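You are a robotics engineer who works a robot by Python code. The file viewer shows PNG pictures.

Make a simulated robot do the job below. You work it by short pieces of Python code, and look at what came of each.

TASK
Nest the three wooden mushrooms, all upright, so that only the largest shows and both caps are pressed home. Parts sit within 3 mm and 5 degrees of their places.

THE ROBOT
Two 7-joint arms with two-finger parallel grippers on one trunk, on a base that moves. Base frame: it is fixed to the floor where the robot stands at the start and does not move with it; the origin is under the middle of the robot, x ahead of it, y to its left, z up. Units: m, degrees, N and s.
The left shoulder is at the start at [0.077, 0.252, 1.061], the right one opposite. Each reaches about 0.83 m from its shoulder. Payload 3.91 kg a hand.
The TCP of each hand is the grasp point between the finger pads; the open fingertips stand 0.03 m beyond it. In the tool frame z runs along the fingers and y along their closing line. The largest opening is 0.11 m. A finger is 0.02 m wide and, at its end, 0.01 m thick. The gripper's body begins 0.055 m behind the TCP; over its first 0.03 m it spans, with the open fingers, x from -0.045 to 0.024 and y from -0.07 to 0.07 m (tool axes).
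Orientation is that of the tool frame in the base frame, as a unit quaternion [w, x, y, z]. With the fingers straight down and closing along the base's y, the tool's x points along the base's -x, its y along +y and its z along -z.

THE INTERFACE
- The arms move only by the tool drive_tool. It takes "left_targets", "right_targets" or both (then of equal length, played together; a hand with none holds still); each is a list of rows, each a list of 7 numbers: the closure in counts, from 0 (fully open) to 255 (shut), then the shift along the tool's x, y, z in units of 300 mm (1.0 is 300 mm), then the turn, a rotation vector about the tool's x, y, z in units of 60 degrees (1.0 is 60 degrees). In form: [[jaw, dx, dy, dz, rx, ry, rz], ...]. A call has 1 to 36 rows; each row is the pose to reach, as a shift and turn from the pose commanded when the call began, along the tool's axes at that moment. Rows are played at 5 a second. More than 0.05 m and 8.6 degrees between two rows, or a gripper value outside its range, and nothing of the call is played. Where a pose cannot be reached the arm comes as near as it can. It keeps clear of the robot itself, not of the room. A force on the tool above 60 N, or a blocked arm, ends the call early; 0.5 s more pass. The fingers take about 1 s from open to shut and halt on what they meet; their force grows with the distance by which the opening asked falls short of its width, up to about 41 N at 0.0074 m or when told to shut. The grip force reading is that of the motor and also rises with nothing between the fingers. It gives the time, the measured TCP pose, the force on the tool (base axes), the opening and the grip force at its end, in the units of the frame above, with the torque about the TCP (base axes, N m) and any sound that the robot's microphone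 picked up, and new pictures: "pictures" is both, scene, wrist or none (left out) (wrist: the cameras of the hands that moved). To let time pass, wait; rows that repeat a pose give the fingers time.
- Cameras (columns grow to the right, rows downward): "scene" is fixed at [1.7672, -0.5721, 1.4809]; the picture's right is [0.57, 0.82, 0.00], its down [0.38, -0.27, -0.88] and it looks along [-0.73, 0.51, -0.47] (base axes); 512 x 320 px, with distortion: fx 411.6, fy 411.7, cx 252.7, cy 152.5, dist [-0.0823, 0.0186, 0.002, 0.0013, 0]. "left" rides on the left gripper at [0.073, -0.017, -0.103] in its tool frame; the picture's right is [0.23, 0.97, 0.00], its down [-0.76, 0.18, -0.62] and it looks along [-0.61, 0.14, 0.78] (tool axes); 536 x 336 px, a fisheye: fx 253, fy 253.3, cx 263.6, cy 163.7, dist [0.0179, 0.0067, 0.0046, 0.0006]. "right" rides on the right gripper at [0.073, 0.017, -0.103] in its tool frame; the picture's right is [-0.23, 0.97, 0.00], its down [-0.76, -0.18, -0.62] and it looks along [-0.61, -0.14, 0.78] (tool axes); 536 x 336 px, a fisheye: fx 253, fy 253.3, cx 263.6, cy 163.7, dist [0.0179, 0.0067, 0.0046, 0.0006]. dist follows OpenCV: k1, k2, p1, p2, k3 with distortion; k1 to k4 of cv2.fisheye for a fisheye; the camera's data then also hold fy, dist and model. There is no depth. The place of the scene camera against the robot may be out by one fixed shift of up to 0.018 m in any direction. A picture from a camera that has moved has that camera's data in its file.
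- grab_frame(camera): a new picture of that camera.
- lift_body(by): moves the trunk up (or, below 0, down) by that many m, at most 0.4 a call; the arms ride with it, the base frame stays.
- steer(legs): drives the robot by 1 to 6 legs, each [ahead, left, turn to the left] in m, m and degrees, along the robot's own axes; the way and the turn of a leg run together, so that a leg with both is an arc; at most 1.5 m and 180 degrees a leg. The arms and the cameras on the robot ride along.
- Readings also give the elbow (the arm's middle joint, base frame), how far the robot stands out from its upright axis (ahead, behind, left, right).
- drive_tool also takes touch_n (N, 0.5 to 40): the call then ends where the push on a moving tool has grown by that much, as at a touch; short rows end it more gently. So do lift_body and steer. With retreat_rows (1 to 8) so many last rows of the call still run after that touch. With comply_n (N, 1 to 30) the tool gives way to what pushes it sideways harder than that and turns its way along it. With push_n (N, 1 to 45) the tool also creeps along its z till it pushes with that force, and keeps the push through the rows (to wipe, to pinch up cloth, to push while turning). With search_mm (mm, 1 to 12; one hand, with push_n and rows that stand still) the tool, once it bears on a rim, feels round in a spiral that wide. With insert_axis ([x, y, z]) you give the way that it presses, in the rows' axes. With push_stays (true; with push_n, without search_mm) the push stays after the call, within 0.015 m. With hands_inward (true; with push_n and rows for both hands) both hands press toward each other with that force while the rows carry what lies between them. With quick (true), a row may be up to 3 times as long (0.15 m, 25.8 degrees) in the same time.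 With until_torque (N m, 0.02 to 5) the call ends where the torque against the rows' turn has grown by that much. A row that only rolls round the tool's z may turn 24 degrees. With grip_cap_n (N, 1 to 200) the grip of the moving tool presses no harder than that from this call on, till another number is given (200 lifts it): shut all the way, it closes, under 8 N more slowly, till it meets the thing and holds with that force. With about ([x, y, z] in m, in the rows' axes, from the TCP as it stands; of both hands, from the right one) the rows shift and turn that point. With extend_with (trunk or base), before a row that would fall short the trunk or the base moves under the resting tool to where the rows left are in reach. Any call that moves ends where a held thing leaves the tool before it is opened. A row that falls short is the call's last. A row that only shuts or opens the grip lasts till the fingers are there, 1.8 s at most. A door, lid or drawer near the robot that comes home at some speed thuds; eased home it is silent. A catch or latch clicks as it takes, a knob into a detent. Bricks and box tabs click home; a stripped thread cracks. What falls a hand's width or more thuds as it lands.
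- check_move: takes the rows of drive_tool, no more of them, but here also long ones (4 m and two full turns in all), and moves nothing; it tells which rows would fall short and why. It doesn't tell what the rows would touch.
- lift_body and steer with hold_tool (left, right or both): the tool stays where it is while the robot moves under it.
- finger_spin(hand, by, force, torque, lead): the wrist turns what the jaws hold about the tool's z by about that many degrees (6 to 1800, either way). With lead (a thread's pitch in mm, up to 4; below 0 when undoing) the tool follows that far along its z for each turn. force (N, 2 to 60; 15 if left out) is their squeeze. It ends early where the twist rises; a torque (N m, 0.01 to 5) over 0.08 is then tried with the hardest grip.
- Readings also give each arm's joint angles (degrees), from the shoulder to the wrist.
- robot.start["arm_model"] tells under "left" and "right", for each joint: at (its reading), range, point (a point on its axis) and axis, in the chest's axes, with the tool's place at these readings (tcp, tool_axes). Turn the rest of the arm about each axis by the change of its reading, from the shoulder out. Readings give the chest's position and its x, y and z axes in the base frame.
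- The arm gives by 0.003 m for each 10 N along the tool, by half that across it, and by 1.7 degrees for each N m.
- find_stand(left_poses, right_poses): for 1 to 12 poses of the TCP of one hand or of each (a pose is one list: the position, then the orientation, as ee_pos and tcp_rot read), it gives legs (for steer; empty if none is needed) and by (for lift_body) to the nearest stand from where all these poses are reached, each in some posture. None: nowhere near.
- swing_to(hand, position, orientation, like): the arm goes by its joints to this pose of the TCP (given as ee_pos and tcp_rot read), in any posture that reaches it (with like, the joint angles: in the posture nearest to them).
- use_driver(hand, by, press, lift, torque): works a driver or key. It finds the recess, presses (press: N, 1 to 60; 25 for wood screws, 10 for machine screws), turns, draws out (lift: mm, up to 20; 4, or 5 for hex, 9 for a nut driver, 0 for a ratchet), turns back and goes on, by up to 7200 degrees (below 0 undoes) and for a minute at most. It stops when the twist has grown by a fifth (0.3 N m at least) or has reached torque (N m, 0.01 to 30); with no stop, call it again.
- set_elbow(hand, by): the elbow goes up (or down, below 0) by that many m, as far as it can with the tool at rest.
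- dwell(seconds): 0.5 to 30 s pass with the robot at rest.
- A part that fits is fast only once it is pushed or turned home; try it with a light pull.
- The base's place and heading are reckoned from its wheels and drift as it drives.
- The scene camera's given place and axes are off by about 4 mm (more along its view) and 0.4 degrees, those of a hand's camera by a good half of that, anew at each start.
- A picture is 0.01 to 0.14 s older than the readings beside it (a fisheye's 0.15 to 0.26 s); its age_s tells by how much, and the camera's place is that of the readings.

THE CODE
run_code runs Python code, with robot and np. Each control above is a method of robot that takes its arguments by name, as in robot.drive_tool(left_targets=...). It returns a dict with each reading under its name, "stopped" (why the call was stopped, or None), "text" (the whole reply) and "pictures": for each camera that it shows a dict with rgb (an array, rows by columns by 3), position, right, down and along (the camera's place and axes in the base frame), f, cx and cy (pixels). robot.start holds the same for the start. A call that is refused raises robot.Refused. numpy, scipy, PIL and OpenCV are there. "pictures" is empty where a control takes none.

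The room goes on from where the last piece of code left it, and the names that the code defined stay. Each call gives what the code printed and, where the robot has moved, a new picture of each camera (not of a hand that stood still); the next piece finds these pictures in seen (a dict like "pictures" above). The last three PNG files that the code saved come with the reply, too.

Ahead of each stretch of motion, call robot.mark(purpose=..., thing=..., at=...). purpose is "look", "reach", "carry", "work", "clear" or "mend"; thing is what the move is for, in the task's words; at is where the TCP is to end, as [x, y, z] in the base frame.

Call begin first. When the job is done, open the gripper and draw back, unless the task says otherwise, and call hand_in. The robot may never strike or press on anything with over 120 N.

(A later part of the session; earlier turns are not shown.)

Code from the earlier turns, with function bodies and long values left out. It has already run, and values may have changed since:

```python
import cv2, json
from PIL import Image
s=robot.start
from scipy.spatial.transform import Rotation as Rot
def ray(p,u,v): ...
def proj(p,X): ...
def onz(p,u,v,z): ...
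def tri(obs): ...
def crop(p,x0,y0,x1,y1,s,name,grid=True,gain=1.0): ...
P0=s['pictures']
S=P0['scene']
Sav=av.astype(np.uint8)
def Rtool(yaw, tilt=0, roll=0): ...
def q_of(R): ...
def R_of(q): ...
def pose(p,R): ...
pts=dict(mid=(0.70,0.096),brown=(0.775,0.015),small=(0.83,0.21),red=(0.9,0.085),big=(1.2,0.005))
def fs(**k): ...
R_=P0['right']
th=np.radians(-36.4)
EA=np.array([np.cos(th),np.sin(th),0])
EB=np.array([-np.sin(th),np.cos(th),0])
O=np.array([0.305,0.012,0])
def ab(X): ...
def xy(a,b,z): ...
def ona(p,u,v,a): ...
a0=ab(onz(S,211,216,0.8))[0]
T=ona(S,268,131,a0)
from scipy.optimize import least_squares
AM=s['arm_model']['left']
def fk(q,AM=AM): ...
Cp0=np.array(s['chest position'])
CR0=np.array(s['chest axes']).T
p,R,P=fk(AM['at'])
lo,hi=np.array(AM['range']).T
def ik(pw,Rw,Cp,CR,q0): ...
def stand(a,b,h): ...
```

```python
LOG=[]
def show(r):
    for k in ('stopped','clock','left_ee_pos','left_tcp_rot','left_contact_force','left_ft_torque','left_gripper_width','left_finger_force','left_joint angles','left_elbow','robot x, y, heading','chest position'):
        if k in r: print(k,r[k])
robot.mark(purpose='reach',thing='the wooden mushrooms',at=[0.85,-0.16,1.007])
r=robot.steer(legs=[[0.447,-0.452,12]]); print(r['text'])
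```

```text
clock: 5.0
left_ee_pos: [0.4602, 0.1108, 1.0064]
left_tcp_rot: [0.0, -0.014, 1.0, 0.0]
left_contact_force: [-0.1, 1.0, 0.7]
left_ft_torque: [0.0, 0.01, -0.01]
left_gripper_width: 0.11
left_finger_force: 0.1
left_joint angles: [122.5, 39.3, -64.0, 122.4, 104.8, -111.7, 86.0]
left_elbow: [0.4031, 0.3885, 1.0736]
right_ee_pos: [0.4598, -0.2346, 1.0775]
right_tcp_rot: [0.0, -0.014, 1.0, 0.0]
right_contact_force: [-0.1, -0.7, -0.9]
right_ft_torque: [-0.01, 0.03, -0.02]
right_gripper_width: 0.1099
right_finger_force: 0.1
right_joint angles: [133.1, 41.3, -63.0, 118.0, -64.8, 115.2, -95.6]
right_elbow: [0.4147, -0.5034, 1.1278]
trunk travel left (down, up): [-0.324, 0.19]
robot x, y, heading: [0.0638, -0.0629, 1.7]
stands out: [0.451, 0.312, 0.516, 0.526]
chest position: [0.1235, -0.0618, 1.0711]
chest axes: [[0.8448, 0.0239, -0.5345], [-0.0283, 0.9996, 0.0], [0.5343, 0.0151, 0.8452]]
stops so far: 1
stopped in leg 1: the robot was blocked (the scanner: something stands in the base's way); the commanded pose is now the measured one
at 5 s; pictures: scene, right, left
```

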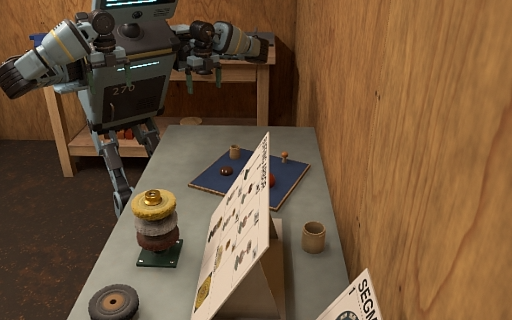

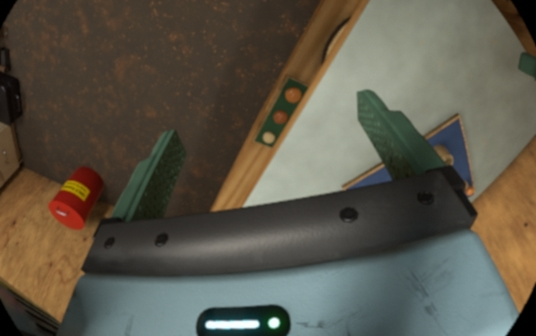

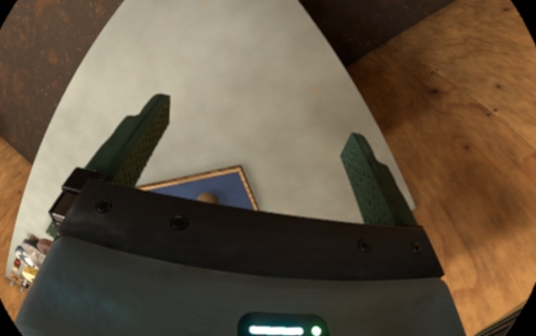

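```python
P1=dict(seen)
crop(P0['right'],200,0,380,220,5,'t0.png',gain=1.3);crop(P1['right'],200,0,380,220,5,'t1.png',gain=1.3)
Image.fromarray(np.hstack([np.array(Image.open('t0.png')),np.array(Image.open('t1.png'))])).save('a.png')
import os;os.remove('t0.png');os.remove('t1.png')
crop(P1['scene'],60,90,200,230,7,'b.png',gain=2)
for u0,u1 in [((283.5,114.5),(292,95)),((272,135),(280.5,117)),((262,154),(268.5,138))]:
    X,e=tri([(P0['right'],*u0),(P1['right'],*u1)]);print(ab(X).round(3),e)
print(tri([(P0['right'],434,141.5),(P0['left'],207,187),(P1['left'],240.5,165.5),(P1['right'],459,113.5)]))
```

```text
[0.481 0.102 0.35 ] [0.00035102009748758475, 0.00035102009748749075]
[0.567 0.096 0.374] [0.0029078132302344357, 0.0029078132302345215]
[0.685 0.105 0.341] [0.0029155885872098834, 0.002915588587209929]
(array([0.6281882 , 0.11847145, 0.81112813]), [0.002521726096988694, 0.0008668297879619713, 0.0008584328237745397, 0.002205356659410075])
at 5 s; pictures: a.png, b.png
```

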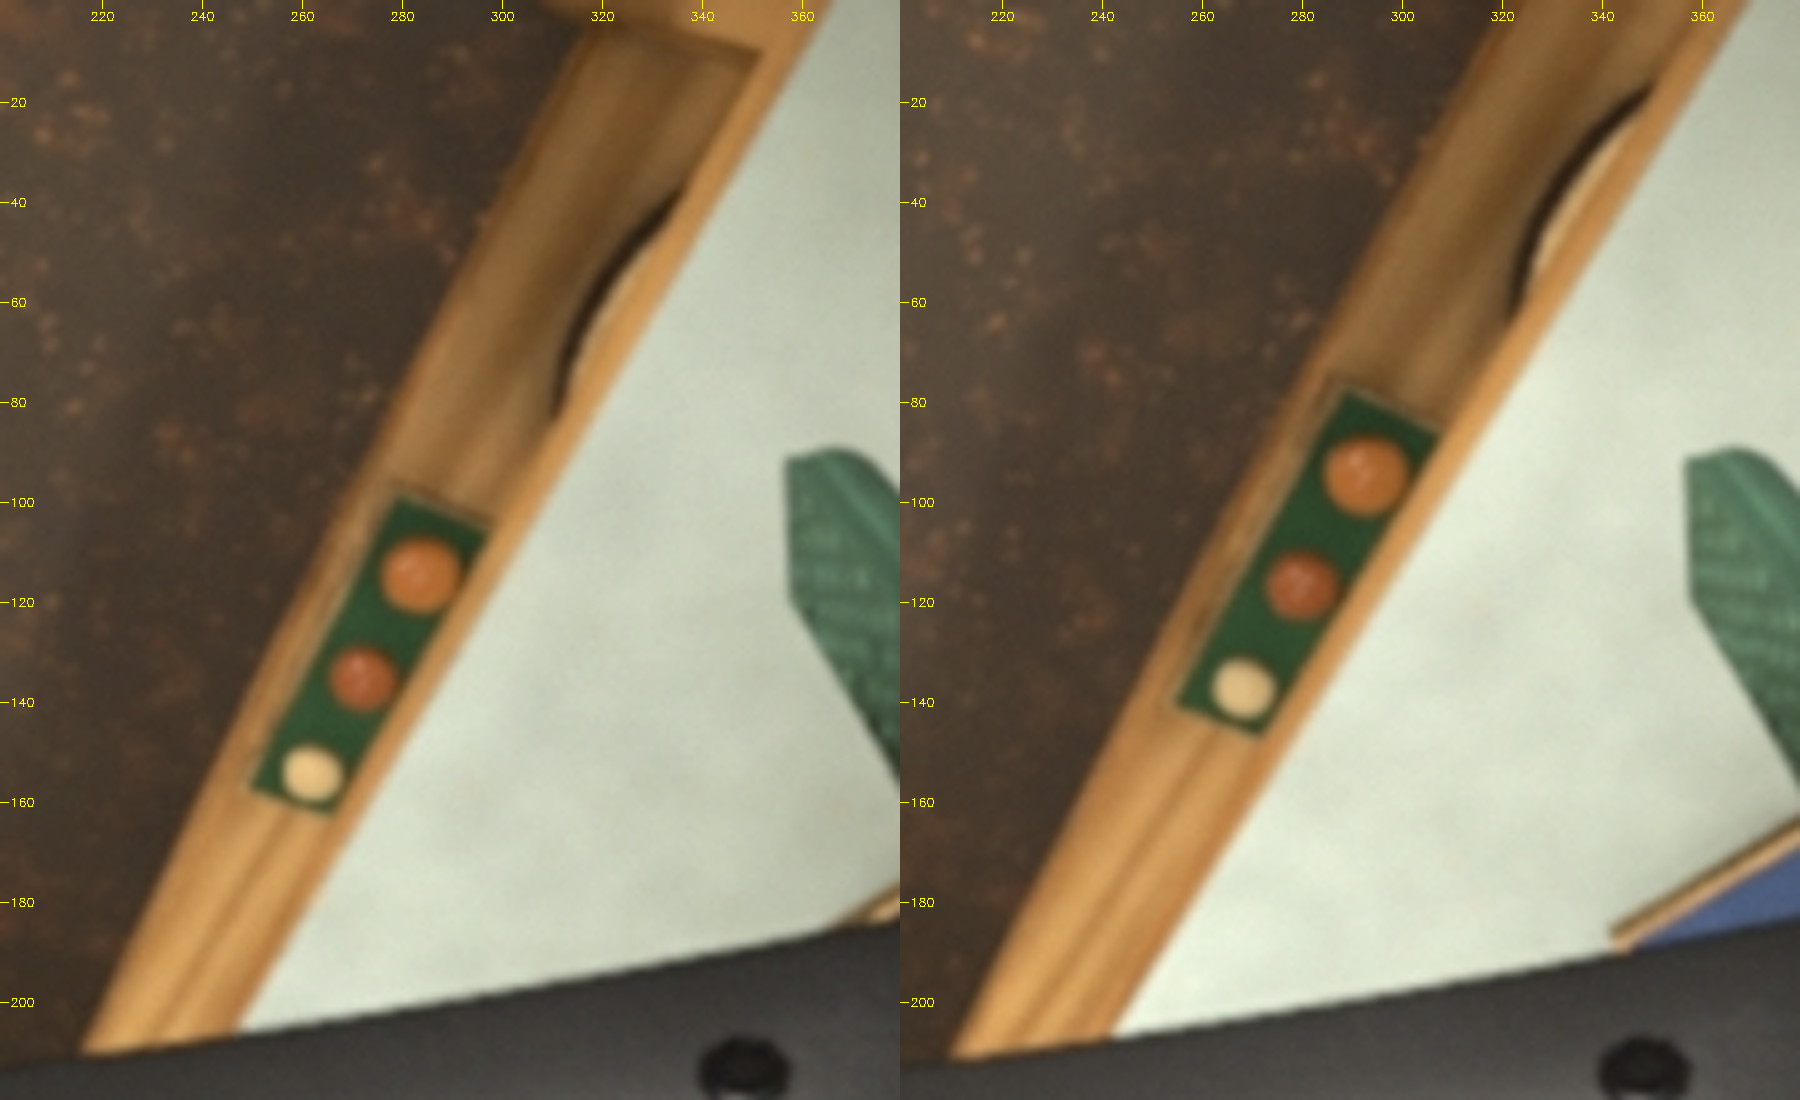

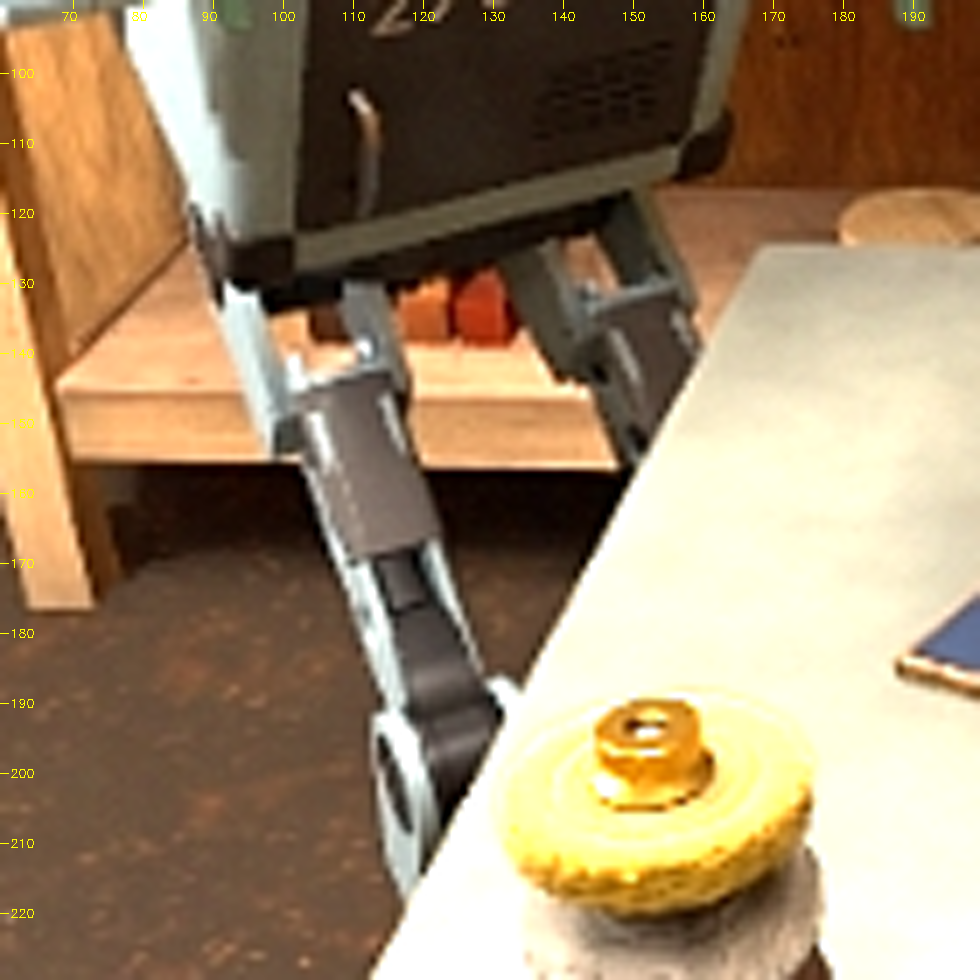

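```python
robot.mark(purpose='reach',thing='the wooden mushrooms',at=[0.85,-0.16,1.007])
r=robot.steer(legs=[[-0.008,-0.36,0],[0.43,-0.03,10.3]]); print(r['text'])
```

```text
clock: 10.8
left_ee_pos: [0.8535, -0.1523, 1.0057]
left_tcp_rot: [-0.001, -0.106, 0.994, 0.0]
left_contact_force: [0.1, 0.4, 0.4]
left_ft_torque: [0.02, 0.05, -0.02]
left_gripper_width: 0.11
left_finger_force: 0.0
left_joint angles: [122.4, 39.3, -64.0, 122.3, 104.8, -111.7, 85.9]
left_elbow: [0.7468, 0.1128, 1.072]
right_ee_pos: [0.9162, -0.4915, 1.0765]
right_tcp_rot: [-0.001, -0.106, 0.994, 0.0]
right_contact_force: [0.3, -0.7, 0.6]
right_ft_torque: [-0.01, 0.07, -0.01]
right_gripper_width: 0.1099
right_finger_force: 0.1
right_joint angles: [133.1, 41.3, -63.0, 117.9, -64.8, 115.2, -95.7]
right_elbow: [0.9193, -0.7638, 1.1276]
trunk travel left (down, up): [-0.324, 0.19]
robot x, y, heading: [0.4929, -0.3976, 12.2]
stands out: [0.453, 0.31, 0.516, 0.527]
chest position: [0.5554, -0.382, 1.071]
chest axes: [[0.8252, 0.1779, -0.5361], [-0.2105, 0.9776, 0.0005], [0.5242, 0.1125, 0.8441]]
stops so far: 1
at 11 s; pictures: scene, right, left
```

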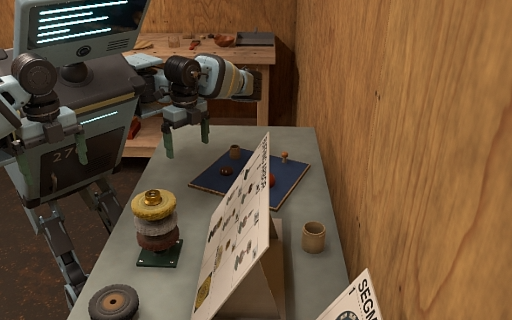

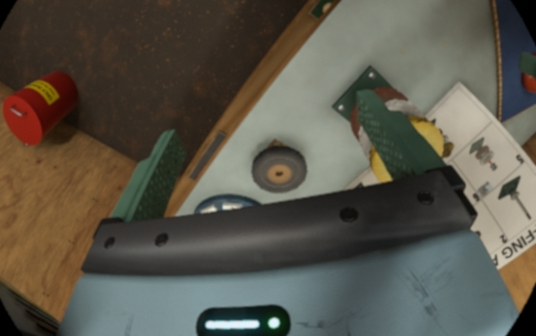

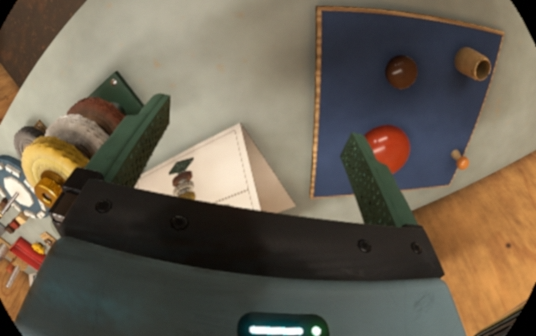

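```python
def snap(cam='left',n=6):
    fr=[robot.grab_frame(camera=cam)['pictures'][cam] for i in range(n)]
    p=dict(fr[-1]);p['rgbf']=np.mean([f['rgb'].astype(float) for f in fr],0);p['rgb']=p['rgbf'].round().astype(np.uint8);return p
last=r
L2=snap();S2=snap('scene');L2['r']=r
crop(L2,300,0,520,210,6,'a.png',gain=1.3)
crop(S2,140,90,240,175,10,'b.png',gain=1.5)
print({k:v for k,v in L2.items() if k not in('rgb','rgbf','r')})
for n,a,b in [('c1',(316.5,6),(187.8,183.7)),('c3',(310,197),(276.3,209)),('c2',(449.5,185),(310.3,163.8)),('midtop',(482.5,69),(234.2,146)),('small',(463,163),(284.2,153.5)),('brown',(401.5,72),(226,170.5)),('sign',(239,123),(211,216))]:
    X,e=tri([(L2,*a),(S2,*b)]);print(n,X.round(4),ab(X).round(3),np.round(e,4))
```

```text
{'position': array([ 0.7847, -0.1828,  1.108 ]), 'right': array([-0.4274,  0.9041,  0.001 ]), 'down': array([0.7086, 0.3343, 0.6214]), 'along': array([ 0.5614,  0.2663, -0.7836]), 'f': 253.0, 'cx': 263.6, 'cy': 163.7, 'fy': 253.3, 'dist': array([0.0179, 0.0067, 0.0046, 0.0006]), 'model': 'fisheye', 'age_s': 0.175}
c1 [ 0.7717 -0.1227  0.8073] [0.456 0.169 0.807] [0.0005 0.0005]
c3 [1.0315 0.0217 0.8073] [0.579 0.439 0.807] [0.0011 0.0011]
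c2 [0.8902 0.2756 0.8068] [0.315 0.559 0.807] [0.0023 0.0023]
midtop [0.7097 0.0892 0.8517] [0.28  0.302 0.852] [0.0015 0.0015]
small [0.8319 0.2083 0.8402] [0.308 0.471 0.84 ] [0.0016 0.0016]
brown [0.783  0.0104 0.8165] [0.386 0.282 0.816] [0.0012 0.0012]
sign [ 0.9521 -0.1418  0.8037] [0.612 0.26  0.804] [0.0014 0.0014]
at 11 s; pictures: a.png, b.png
```

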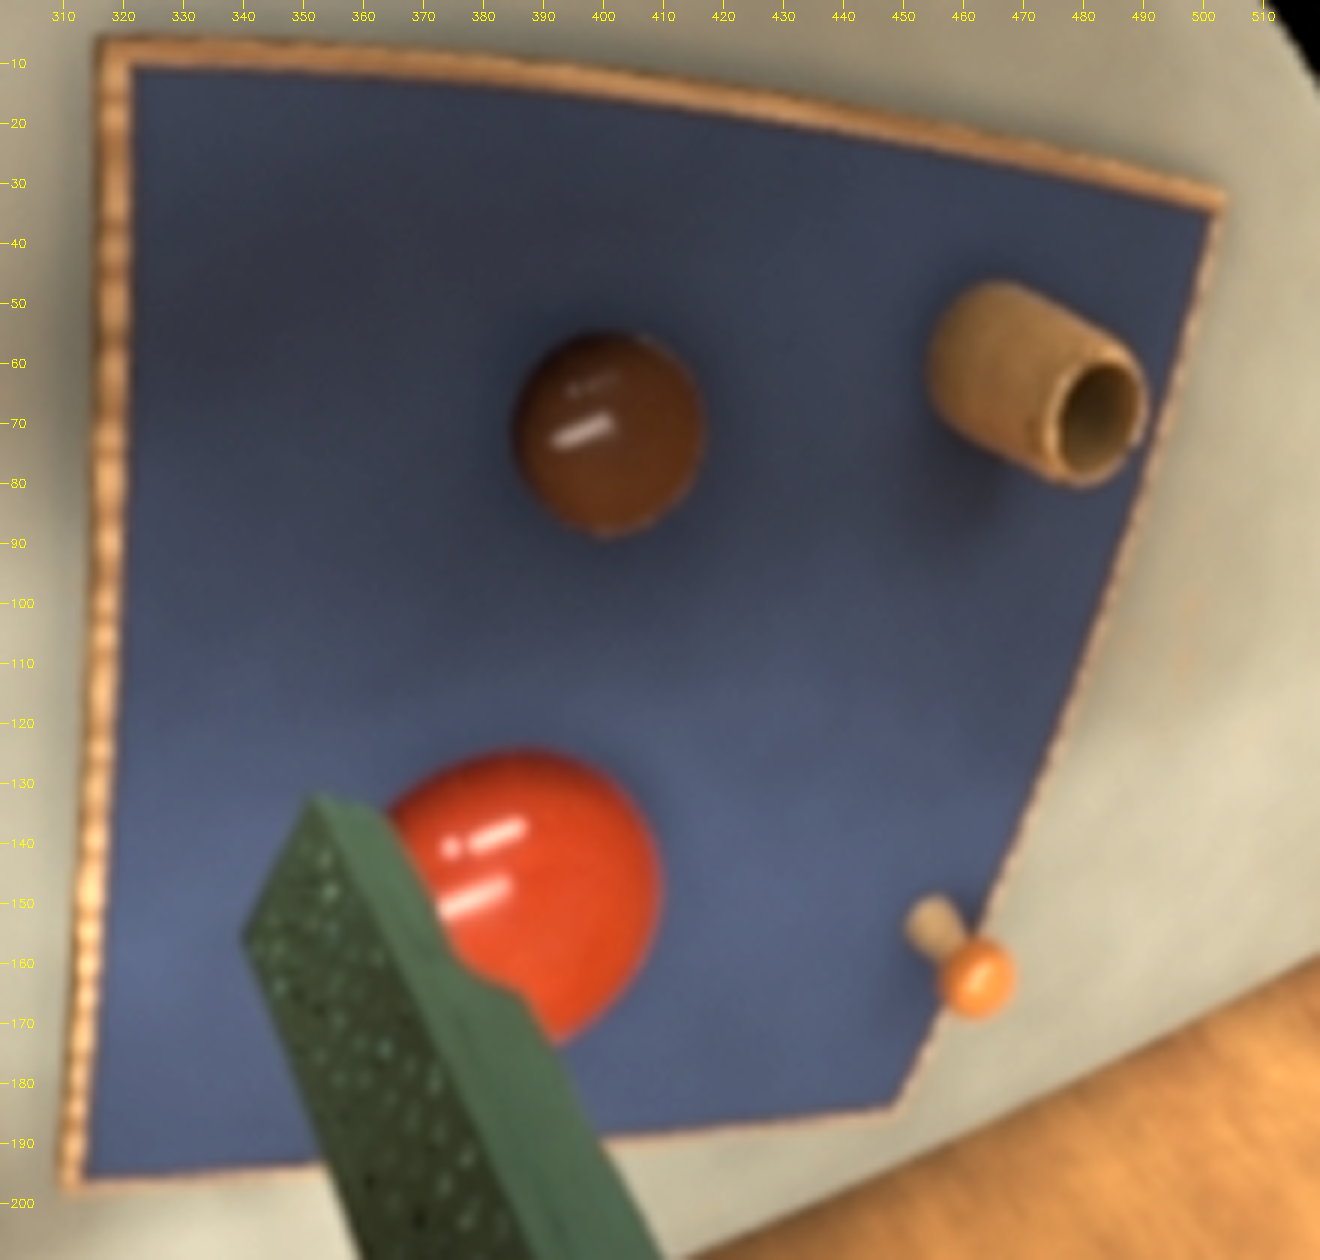

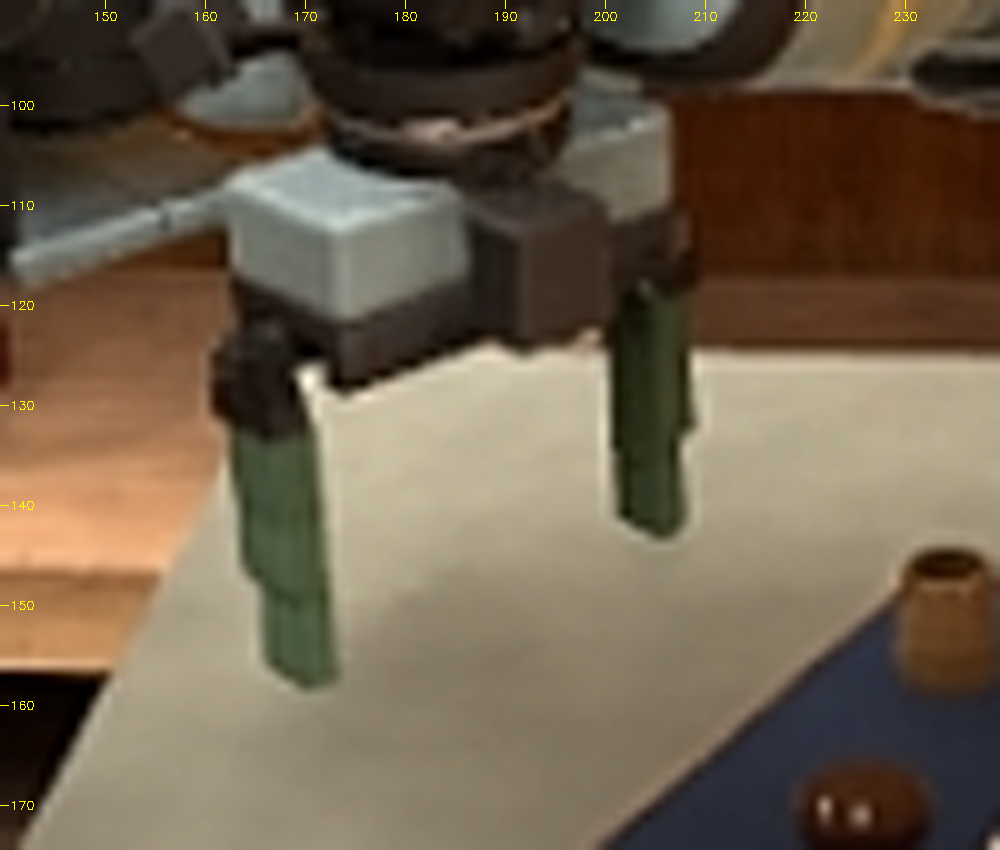

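```python
def TP(r): return np.array(r['left_ee_pos']),R_of(r['left_tcp_rot'])
p,R=TP(last)
tips=np.array([[x,y,0.03] for y in(-0.055,0.055) for x in (0.01,-0.01)])
print(proj(L2,tips@R.T+p).round(1));print(proj(S2,tips@R.T+p).round(1))
print('wall',[ab(onz(P0['left'],*uv,0)).round(3) for uv in[(318,83),(432,1)]])
print('back edge',[ab(onz(L2,*uv,0.8)).round(3) for uv in[(417,209),(470,183),(519,159.5)]])
print('gusset',ab(onz(S2,277.5,238,0.802)).round(3),'base corner',ab(onz(L2,295.5,205,0.802)).round(3))
o,d=ray(S2,141,116);ot=R.T@(o-p);dt=R.T@d
for y in(0,-.02,-.04,-.06): print('plate',(ot+dt*(y-ot[1])/dt[1]).round(3))
# large stem
B=onz(S2,312.7,245,0.80);print(B,ab(B))
im=cv2.resize(np.clip(S2['rgbf'][210:262,290:340]*1.4,0,255).astype(np.uint8),None,fx=16,fy=16,interpolation=cv2.INTER_CUBIC)
def circ(c,r,n=48): t=np.linspace(0,2*np.pi,n,endpoint=False);return np.array(c)+np.stack([r*np.cos(t),r*np.sin(t),0*t],1)
for h,rr in((0,.0285),(.05,.0285),(.055,.026)):
    for u,v in proj(S2,circ(B+[0,0,h],rr)): cv2.circle(im,(int((u-290+.5)*16),int((v-210+.5)*16)),1,(0,255,255),-1)
Image.fromarray(im).save('a.png')
crop(S2,110,40,280,170,7,'b.png',gain=1.6)
```

```text
[[171.5  93.2]
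 [170.3 122.6]
 [349.5 129.9]
 [337.5 154.8]]
[[168.3 153.2]
 [172.9 155.6]
 [200.  139.8]
 [204.7 141.9]]
wall [array([0.009, 0.593, 0.   ]), array([-0.679,  0.572,  0.   ])]
back edge [array([0.388, 0.606, 0.8  ]), array([0.252, 0.6  , 0.8  ]), array([0.102, 0.607, 0.8  ])]
gusset [0.699 0.439 0.802] base corner [0.611 0.452 0.802]
plate [ 0.215 -0.    -0.001]
plate [ 0.182 -0.02  -0.017]
plate [ 0.148 -0.04  -0.032]
plate [ 0.114 -0.06  -0.048]
[1.19791378 0.00710115 0.8       ] [0.72160783 0.52592885 0.8       ]
at 11 s; pictures: a.png, b.png
```

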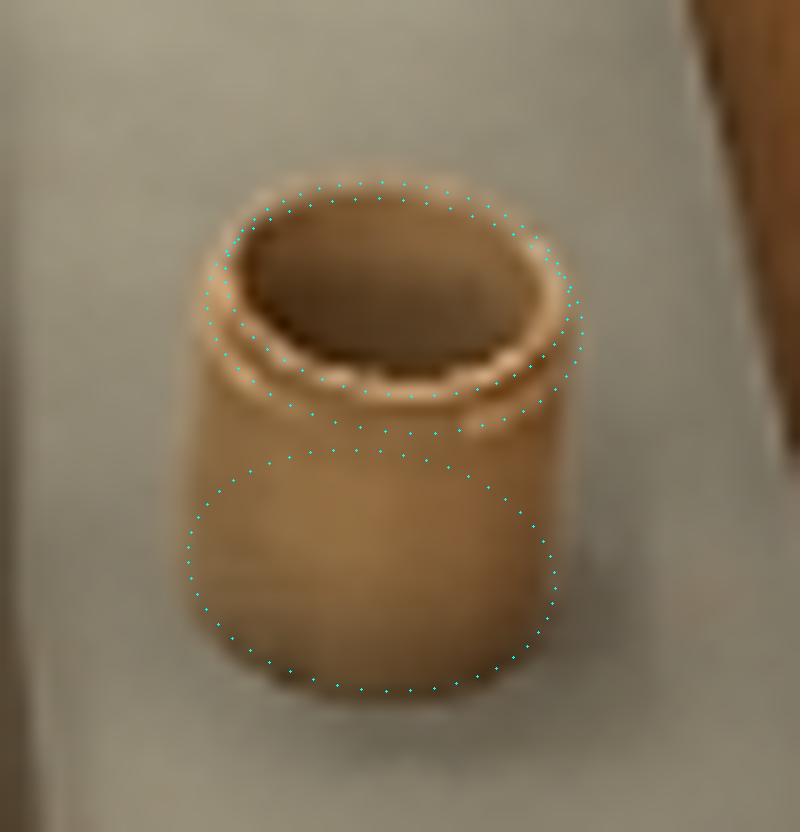

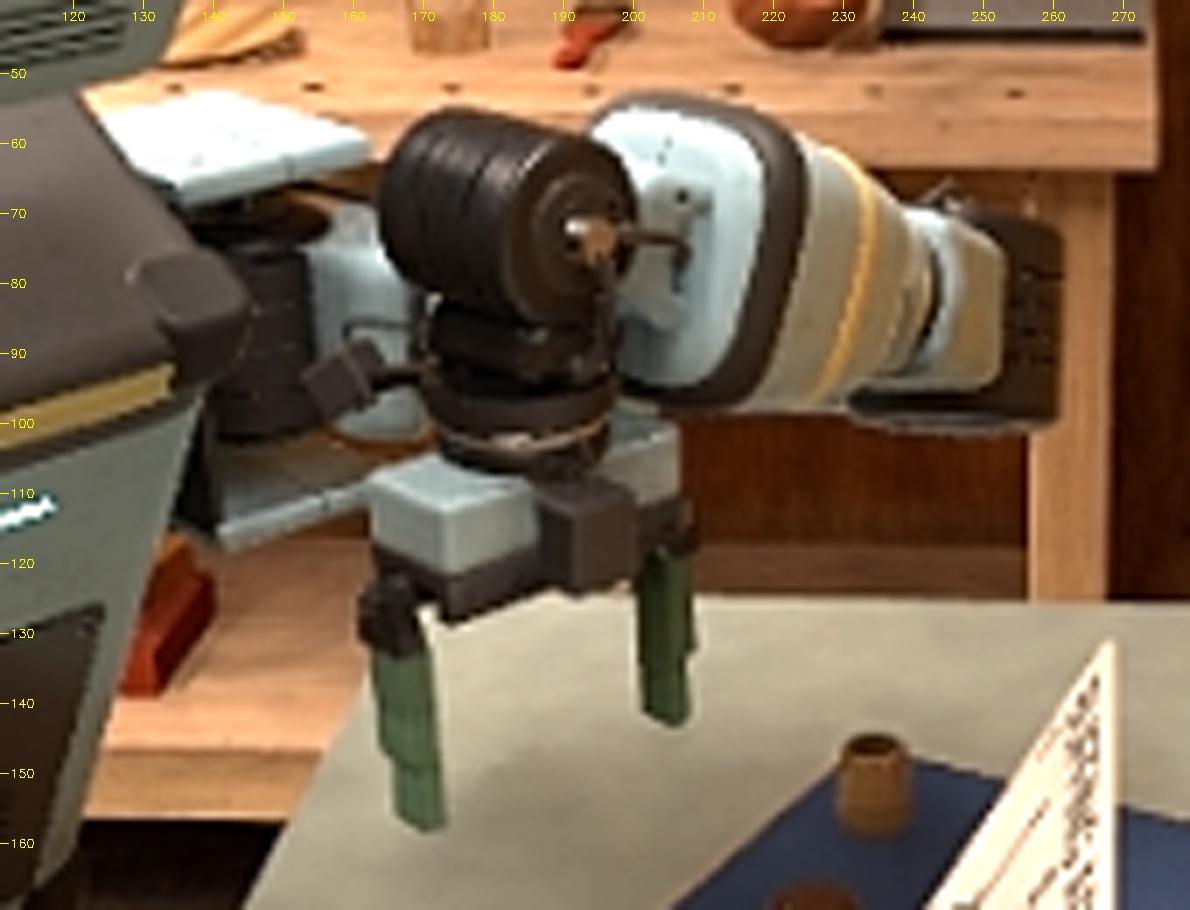

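```python
from scipy.spatial import cKDTree
def grid(*ax): return np.stack(np.meshgrid(*ax,indexing='ij'),-1).reshape(-1,len(ax))
g=grid(np.linspace(.608,.9,60),np.linspace(0,1,60))
sign=np.array([xy(a,.263+t*.152,.803+t*.26) for a,t in g]+[xy(.698,(1-t)*(.27+u*.17)+t*.39,.803+t*.21) for u,t in grid(np.linspace(0,1,30),np.linspace(0,1,40))])
KD=cKDTree(sign)
def clear(pw,Rw,el,w=0.085):
    body=grid(np.linspace(-.028,.028,5),np.linspace(-.07,.07,9),np.linspace(-.105,-.055,4))
    nose=grid([-.045],[-.02,.02],[-.1,-.055]);cam=grid([.06,.1],[-.035,0],[-.135,-.09])
    fin=grid([-.01,.01],[-w/2-.013,w/2+.013],np.linspace(-.05,.03,5))
    H=np.vstack([body,nose,cam,fin])@Rw.T+pw;rad=np.zeros(len(H))
    wr=pw-0.19*Rw[:,2];d=(el-wr)/np.linalg.norm(el-wr)
    A=np.array([pw-k*Rw[:,2] for k in(.13,.16,.19)]+[wr+k*d for k in(.05,.1,.13,.16,.22,.31)]);ra=np.array([.04,.04,.055,.04,.07,.07,.068,.055,.06])
    return [round(float(x),3) for x in((KD.query(H)[0]).min(),(KD.query(A)[0]-ra).min(),(0.6-(H-O)@EB).min(),(0.6-(A-O)@EB-ra).min(),H[:,2].min()-0.803)]
Cp=np.array(last['chest position']);CR=np.array(last['chest axes']).T
for t in(30,40,50):
  for yaw in(-30,-22,-14):
    pw=xy(.722,.526,.84)-0.012*Rtool(yaw,t)[:,2]
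    q,e=ik(pw,Rtool(yaw,t),Cp,CR,np.array([104,33,-68,57,82,-47,-15.]));el=CR@fk(q)[2][3]+Cp
    print(t,yaw,q.round(0),round(e,1),ab(el).round(2),'hand-sign,arm-sign,hand-wall,arm-wall,table',clear(pw,Rtool(yaw,t),el))
```

```text
30 -30 [112.  23. -69.  39.  86. -66. -31.] 0.0 [0.39 0.32 1.01] hand-sign,arm-sign,hand-wall,arm-wall,table [0.034, 0.014, 0.005, 0.03, 0.016]
30 -22 [111.  25. -72.  45.  83. -64. -18.] 0.0 [0.37 0.32 1.01] hand-sign,arm-sign,hand-wall,arm-wall,table [0.027, 0.011, 0.008, 0.044, 0.016]
30 -14 [112.  27. -74.  50.  78. -62.  -5.] 0.0 [0.37 0.32 1.01] hand-sign,arm-sign,hand-wall,arm-wall,table [0.018, 0.006, 0.013, 0.057, 0.016]
40 -30 [107.  30. -66.  50.  89. -57. -31.] 0.0 [0.35 0.33 0.99] hand-sign,arm-sign,hand-wall,arm-wall,table [0.034, 0.046, 0.007, 0.033, 0.017]
40 -22 [107.  32. -69.  56.  82. -54. -16.] 0.0 [0.34 0.33 0.99] hand-sign,arm-sign,hand-wall,arm-wall,table [0.025, 0.042, 0.012, 0.051, 0.017]
40 -14 [107.  33. -71.  61.  74. -52.  -1.] 0.0 [0.33 0.33 0.99] hand-sign,arm-sign,hand-wall,arm-wall,table [0.016, 0.033, 0.015, 0.068, 0.017]
50 -30 [101.  34. -62.  56.  92. -48. -34.] 0.0 [0.32 0.33 0.97] hand-sign,arm-sign,hand-wall,arm-wall,table [0.034, 0.073, 0.008, 0.036, 0.018]
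50 -22 [102.  36. -66.  63.  83. -43. -17.] 0.0 [0.31 0.33 0.97] hand-sign,arm-sign,hand-wall,arm-wall,table [0.025, 0.06, 0.014, 0.057, 0.018]
50 -14 [102.  37. -68.  68.  70. -42.   2.] 0.0 [0.3  0.33 0.97] hand-sign,arm-sign,hand-wall,arm-wall,table [0.015, 0.041, 0.015, 0.075, 0.018]
at 11 s; pictures: none, as the robot has not moved
```

```python
from scipy.interpolate import PchipInterpolator
def jaw(w): return float(np.clip(255*(1-w/0.11),0,255))
state=dict(yaw=12.2,tilt=0.,w=0.11)
def plan(wps,v=0.16,wv=30,nmin=3,ease=True):
    # wps: (pos,yaw,tilt,width)
    p0,_=TP(last)
    W=np.array([[*p0,state['yaw'],state['tilt'],state['w']]]+[[*a,b,c,d] for a,b,c,d in wps],float)
    seg=np.maximum(np.maximum(np.linalg.norm(np.diff(W[:,:3],axis=0),axis=1)/v,np.linalg.norm(np.diff(W[:,3:5],axis=0),axis=1)/wv),1e-3)
    u=np.r_[0,np.cumsum(seg)];f=PchipInterpolator(u,W)
    uu=np.linspace(0,u[-1],400);D=np.diff(f(uu),axis=0)
    c=np.r_[0,np.cumsum(np.maximum(np.maximum(np.linalg.norm(D[:,:3],axis=1)/v,np.linalg.norm(D[:,3:5],axis=1)/wv),1e-9))]
    n=int(min(36,max(nmin,np.ceil(c[-1]*5)+(3 if ease else 0))))
    k=np.arange(n);sp=np.minimum(1,np.minimum(k+1,n-k)/4.) if ease else np.ones(n)
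    return f(np.interp(np.cumsum(sp)/sp.sum()*c[-1],c,uu))
def rows_of(T):
    p0,R0=TP(last)
    return [[jaw(t[5]),*map(float,R0.T@(t[:3]-p0)/0.3),*map(float,np.degrees(Rot.from_matrix(R0.T@Rtool(t[3],t[4])).as_rotvec())/60)] for t in T]
def brief(r):
    show(r)
    t=r['text'].split('\n');i=[k for k,l in enumerate(t) if l.startswith('chest axes')][0]
    print('\n'.join([l for l in t[:i] if not l.startswith(('clock','left_','right_','trunk','robot x','stands','chest'))]+t[i+1:]))
def run(T,**k):
    global last
    r=robot.drive_tool(left_targets=rows_of(T),**k);last=r;LOG.append(r)
    state.update(yaw=T[-1][3],tilt=T[-1][4],w=T[-1][5]);brief(r);print('err mm',((np.array(r['left_ee_pos'])-T[-1][:3])*1000).round(1));return r
def sim(T):
    q=np.array(last['left_joint angles']);Cp=np.array(last['chest position']);CR=np.array(last['chest axes']).T
    for t in T:
        q,e=ik(t[:3],Rtool(t[3],t[4]),Cp,CR,q);el=CR@fk(q)[2][3]+Cp
        print(ab(t[:3]).round(3),t[3:].round(2),q.round(0),round(e,1),ab(el).round(2),clear(t[:3],Rtool(t[3],t[4]),el,max(t[5],.06)))
T=plan([(xy(.485,.35,.98),0,20,.10),(xy(.52,.465,.925),-15,40,.085),(xy(.605,.494,.885),-20,45,.082)])
sim(T);print(robot.check_move(left_targets=rows_of(T))['text'])
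```

```text
[0.535 0.2   1.006] [11.85  0.7   0.11] [ 122.   41.  -64.  123.  104. -112.   85.] 0.0 [0.29 0.34 1.07] [0.151, 0.177, 0.333, 0.196, 0.172]
[0.527 0.213 1.005] [11.09  2.15  0.11] [ 122.   43.  -63.  124.  103. -112.   81.] 0.0 [0.27 0.34 1.07] [0.149, 0.18, 0.32, 0.195, 0.172]
[0.516 0.234 1.003] [9.81 4.47 0.11] [ 121.   47.  -62.  124.  100. -111.   76.] 0.0 [0.25 0.34 1.07] [0.142, 0.181, 0.3, 0.195, 0.17]
[0.504 0.263 0.999] [7.82 7.86 0.11] [ 119.   52.  -61.  125.   96. -110.   68.] 0.0 [0.22 0.34 1.06] [0.127, 0.17, 0.272, 0.197, 0.165]
[0.495 0.293 0.994] [ 5.49 11.61  0.1 ] [ 118.   57.  -61.  125.   92. -106.   59.] 0.0 [0.19 0.34 1.06] [0.107, 0.16, 0.244, 0.201, 0.16]
[0.488 0.323 0.987] [ 2.79 15.79  0.1 ] [ 115.   62.  -60.  124.   88. -101.   50.] 0.0 [0.17 0.33 1.05] [0.09, 0.152, 0.215, 0.208, 0.153]
[0.485 0.353 0.979] [-0.36 20.53  0.1 ] [113.  66. -60. 122.  84. -95.  41.] 0.0 [0.14 0.32 1.05] [0.077, 0.146, 0.184, 0.212, 0.144]
[0.485 0.381 0.969] [-3.74 25.38  0.1 ] [110.  69. -60. 120.  81. -87.  33.] 0.0 [0.12 0.32 1.04] [0.071, 0.142, 0.155, 0.199, 0.135]
[0.49  0.408 0.958] [-7.22 30.16  0.09] [107.  71. -60. 117.  80. -78.  25.] 0.0 [0.11 0.31 1.04] [0.072, 0.139, 0.128, 0.183, 0.124]
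[0.498 0.435 0.944] [-10.79  34.87   0.09] [104.  72. -61. 113.  79. -69.  17.] 0.0 [0.11 0.31 1.03] [0.081, 0.137, 0.102, 0.157, 0.111]
[0.513 0.459 0.93 ] [-14.08  38.96   0.09] [101.  71. -61. 107.  80. -62.   9.] 0.0 [0.12 0.31 1.02] [0.082, 0.133, 0.08, 0.132, 0.097]
[0.536 0.475 0.916] [-16.5   41.64   0.08] [ 99.  67. -61. 102.  80. -57.   4.] 0.0 [0.13 0.32 1.01] [0.072, 0.122, 0.064, 0.113, 0.084]
[0.562 0.486 0.902] [-18.35  43.62   0.08] [ 99.  63. -62.  97.  80. -54.   0.] 0.0 [0.16 0.32 1.  ] [0.065, 0.109, 0.053, 0.099, 0.071]
[0.583 0.492 0.893] [-19.35  44.57   0.08] [ 99.  59. -62.  93.  80. -53.  -2.] 0.0 [0.18 0.33 0.99] [0.061, 0.099, 0.047, 0.092, 0.062]
[0.598 0.493 0.888] [-19.82  44.91   0.08] [ 99.  57. -63.  91.  79. -52.  -2.] 0.0 [0.19 0.33 0.99] [0.056, 0.091, 0.045, 0.09, 0.056]
[0.605 0.494 0.885] [-20.    45.     0.08] [ 99.  55. -63.  89.  79. -52.  -3.] 0.0 [0.2  0.33 0.99] [0.053, 0.088, 0.044, 0.089, 0.054]
every row is in reach
at 11 s; pictures: scene
```

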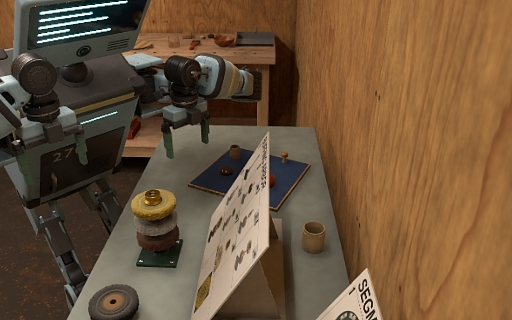

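```python
robot.mark(purpose='reach',thing='stem of the largest mushroom',at=[1.19,0.008,0.847])
r=run(T)
L3=snap();L3['r']=r
crop(L3,100,0,440,240,4,'a.png',gain=1.2)
```

```text
stopped None
clock 14.4
left_ee_pos [1.0832, 0.0515, 0.884]
left_tcp_rot [0.376, 0.159, 0.911, -0.067]
left_contact_force [-1.0, -0.1, -0.5]
left_ft_torque [0.02, -0.01, -0.03]
left_gripper_width 0.0829
left_finger_force 0.1
left_joint angles [108.4, 57.1, -77.1, 88.9, 83.5, -46.1, -1.4]
left_elbow [0.6563, 0.1689, 1.0179]
robot x, y, heading [0.4916, -0.3908, 12.2]
chest position [0.5523, -0.3827, 1.071]
left joints allow a turn about the tool's z of: [170.0, -170.0]
stops so far: 1
err mm [-1.9  0.9 -1. ]
at 14 s; pictures: scene, right, left, a.png
```

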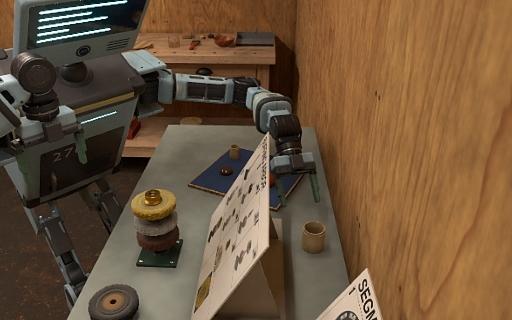

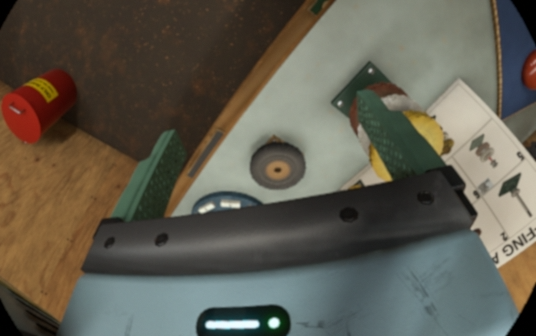

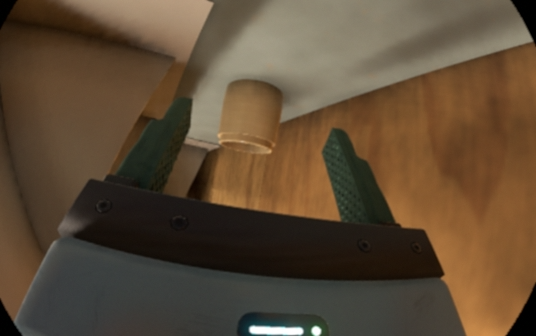

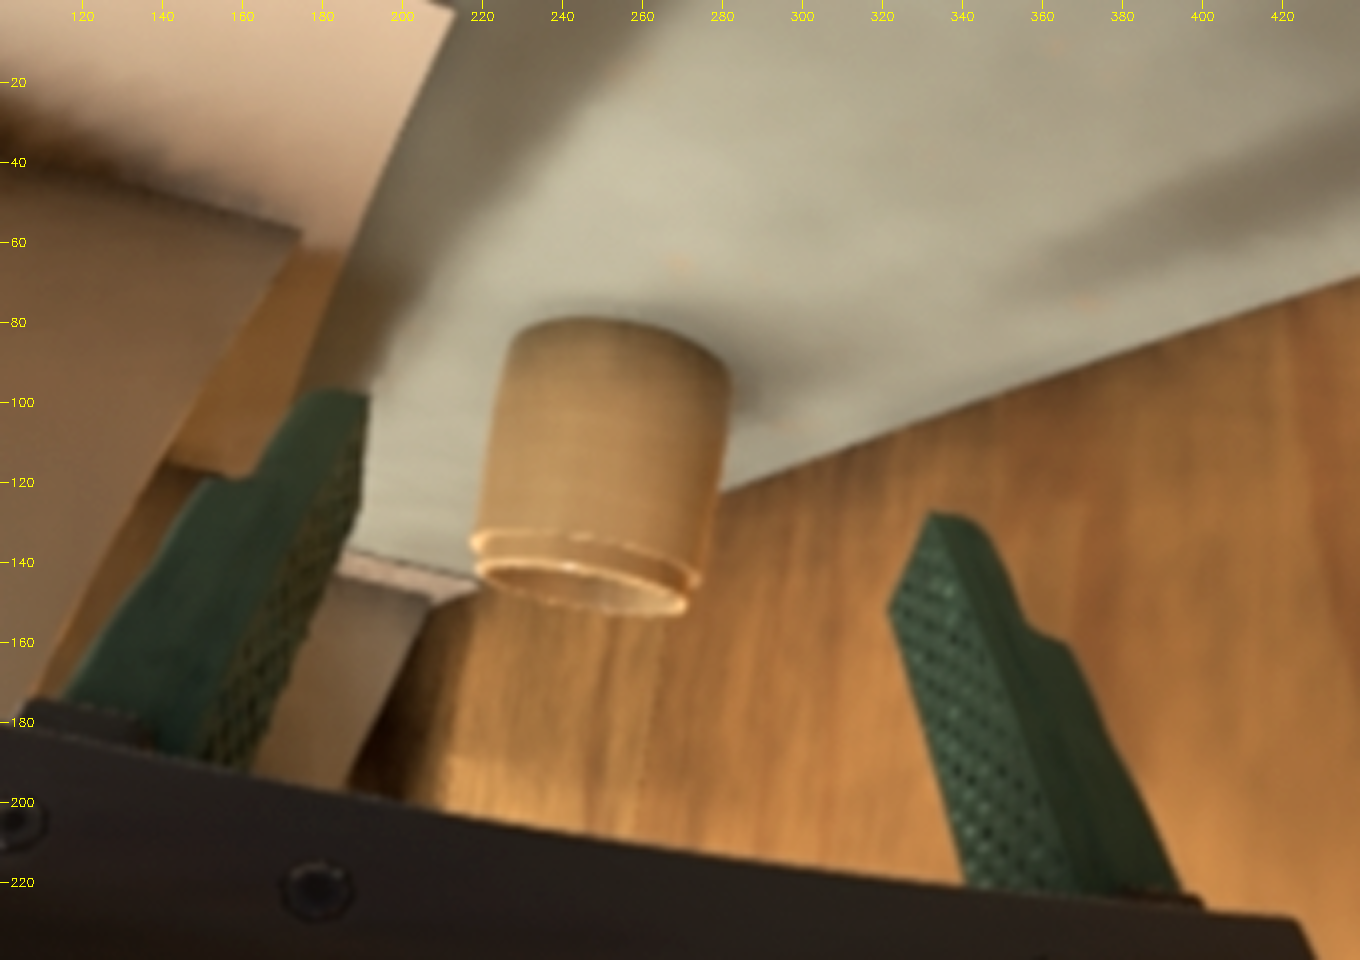

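```python
S3=snap('scene')
for n,a,b in [('top',(245.0,146.3),(313.7,227.3)),('gus',(175,57),(277.5,238)),('corner',(213.5,2),(281,218))]:
    X,e=tri([(L3,*a),(S2,*b)]);print(n,X.round(4),ab(X).round(4),np.round(e,4))
X,e=tri([(L3,213.5,2),(L2,295.5,205)]);print(X,ab(X),e)
print('back edge',[ab(onz(L3,*uv,0.802)).round(3) for uv in[(281,122),(439,68)]])
def overlay(p,pts3,box,sc,name,gain=1.2):
    x0,y0,x1,y1=box
    im=cv2.resize(np.clip(p['rgb'][y0:y1,x0:x1]*gain,0,255).astype(np.uint8),None,fx=sc,fy=sc,interpolation=cv2.INTER_CUBIC)
    for u,v in proj(p,np.vstack(pts3)): cv2.circle(im,(int((u-x0+.5)*sc),int((v-y0+.5)*sc)),1,(0,255,255),-1)
    Image.fromarray(im).save(name)
X,e=tri([(L3,245.0,146.3),(S2,313.7,227.3)]);o,d=ray(L3,245,146.3);X=o+d*((X-o)@d);print(X,ab(X))
overlay(L3,[circ(X,.0265),circ(X-[0,0,.006],.029),circ(X-[0,0,.056],.030)],(200,65,300,165),10,'a.png')
p,R=TP(last);w=last['left_gripper_width']
overlay(S3,[np.array([[x,y,0.03] for y in(-w/2,w/2) for x in (0.01,-0.01)])@R.T+p],(240,90,350,260),6,'b.png',1.5)
```

```text
top [1.1999 0.0045 0.8587] [0.7247 0.525  0.8587] [0.0013 0.0013]
gus [ 1.1267 -0.0502  0.8015] [0.6983 0.4375 0.8015] [0.0011 0.0011]
corner [1.0649 0.0102 0.8006] [0.6127 0.4495 0.8006] [0.0009 0.0009]
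[1.06174785 0.01169376 0.8044327 ] [0.60928338 0.44882198 0.8044327 ] [0.000849244752312631, 0.0008492447523123798]
back edge [array([0.785, 0.593, 0.802]), array([0.56 , 0.596, 0.802])]
[1.20034786 0.00560746 0.85933281] [0.72445339 0.52617102 0.85933281]
at 14 s; pictures: a.png, b.png
```

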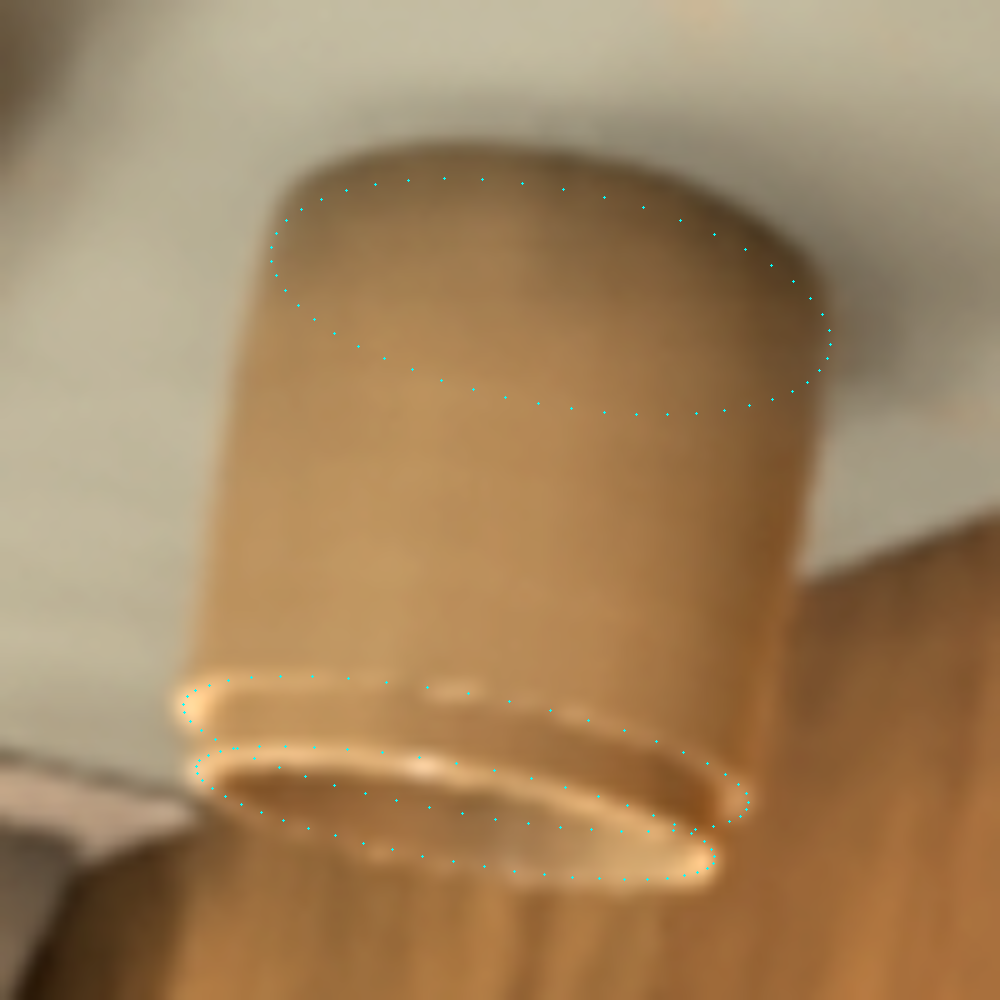

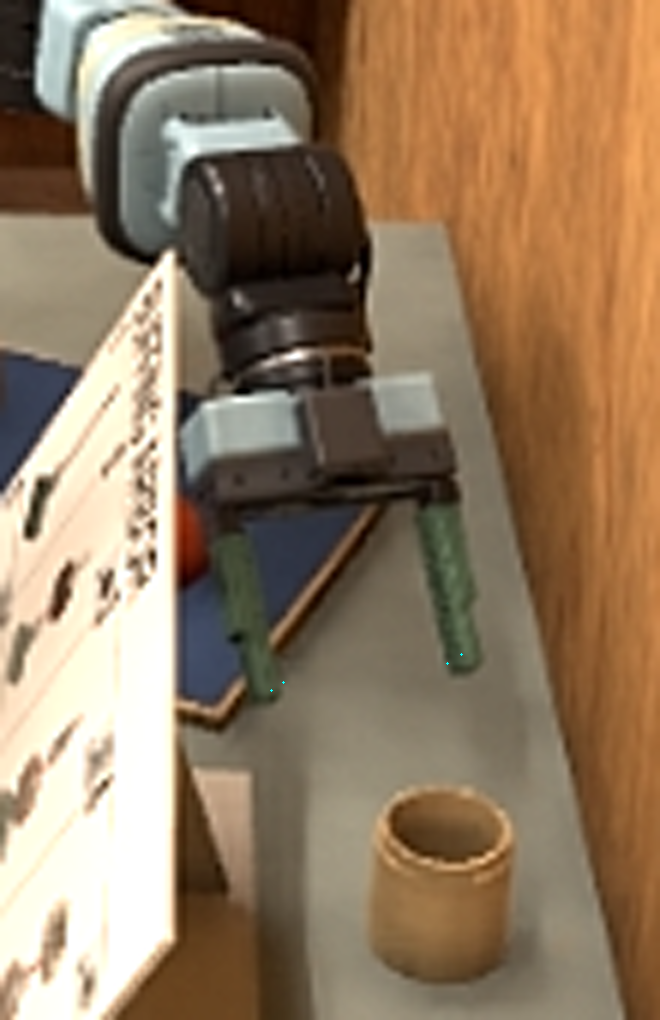

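```python
Rg=Rtool(-20,45);Cg=np.array([1.2003,0.0056,0.834]);pg=Cg-0.015*Rg[:,2]
fw=np.array([np.cos(np.radians(-20)),np.sin(np.radians(-20)),0])
T=plan([(pg-0.05*fw+[0,0,.017],-20,45,.082),(pg,-20,45,.082)],v=0.09)
sim(T[-2:]);print(robot.check_move(left_targets=rows_of(T))['text'])
robot.mark(purpose='reach',thing='stem of the largest mushroom',at=pg.tolist())
r=run(T)
L4=snap();L4['r']=r
overlay(L4,[circ(X,.0265),circ(X-[0,0,.006],.029),circ(X-[0,0,.059],.030)],(140,40,400,230),5,'a.png')
```

```text
[0.71  0.522 0.846] [-20.    45.     0.08] [108.  36. -77.  61.  86. -44. -11.] 0.0 [0.31 0.33 1.  ] [0.023, 0.05, 0.016, 0.061, 0.015]
[0.714 0.523 0.845] [-20.    45.     0.08] [108.  35. -77.  60.  86. -44. -12.] 0.0 [0.32 0.33 1.  ] [0.021, 0.05, 0.015, 0.06, 0.013]
every row is in reach
stopped None
clock 17.2
left_ee_pos [1.1905, 0.0107, 0.8459]
left_tcp_rot [0.379, 0.162, 0.909, -0.065]
left_contact_force [0.2, -0.7, 1.2]
left_ft_torque [0.0, -0.02, -0.01]
left_gripper_width 0.0829
left_finger_force 0.1
left_joint angles [108.1, 34.8, -76.9, 59.9, 85.9, -43.7, -12.2]
left_elbow [0.7569, 0.0905, 0.9943]
robot x, y, heading [0.4916, -0.3908, 12.2]
chest position [0.5523, -0.3827, 1.0709]
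left joints allow a turn about the tool's z of: [160.0, -180.0]
stops so far: 1
err mm [0.2 1.5 1.3]
at 17 s; pictures: scene, left, a.png
```

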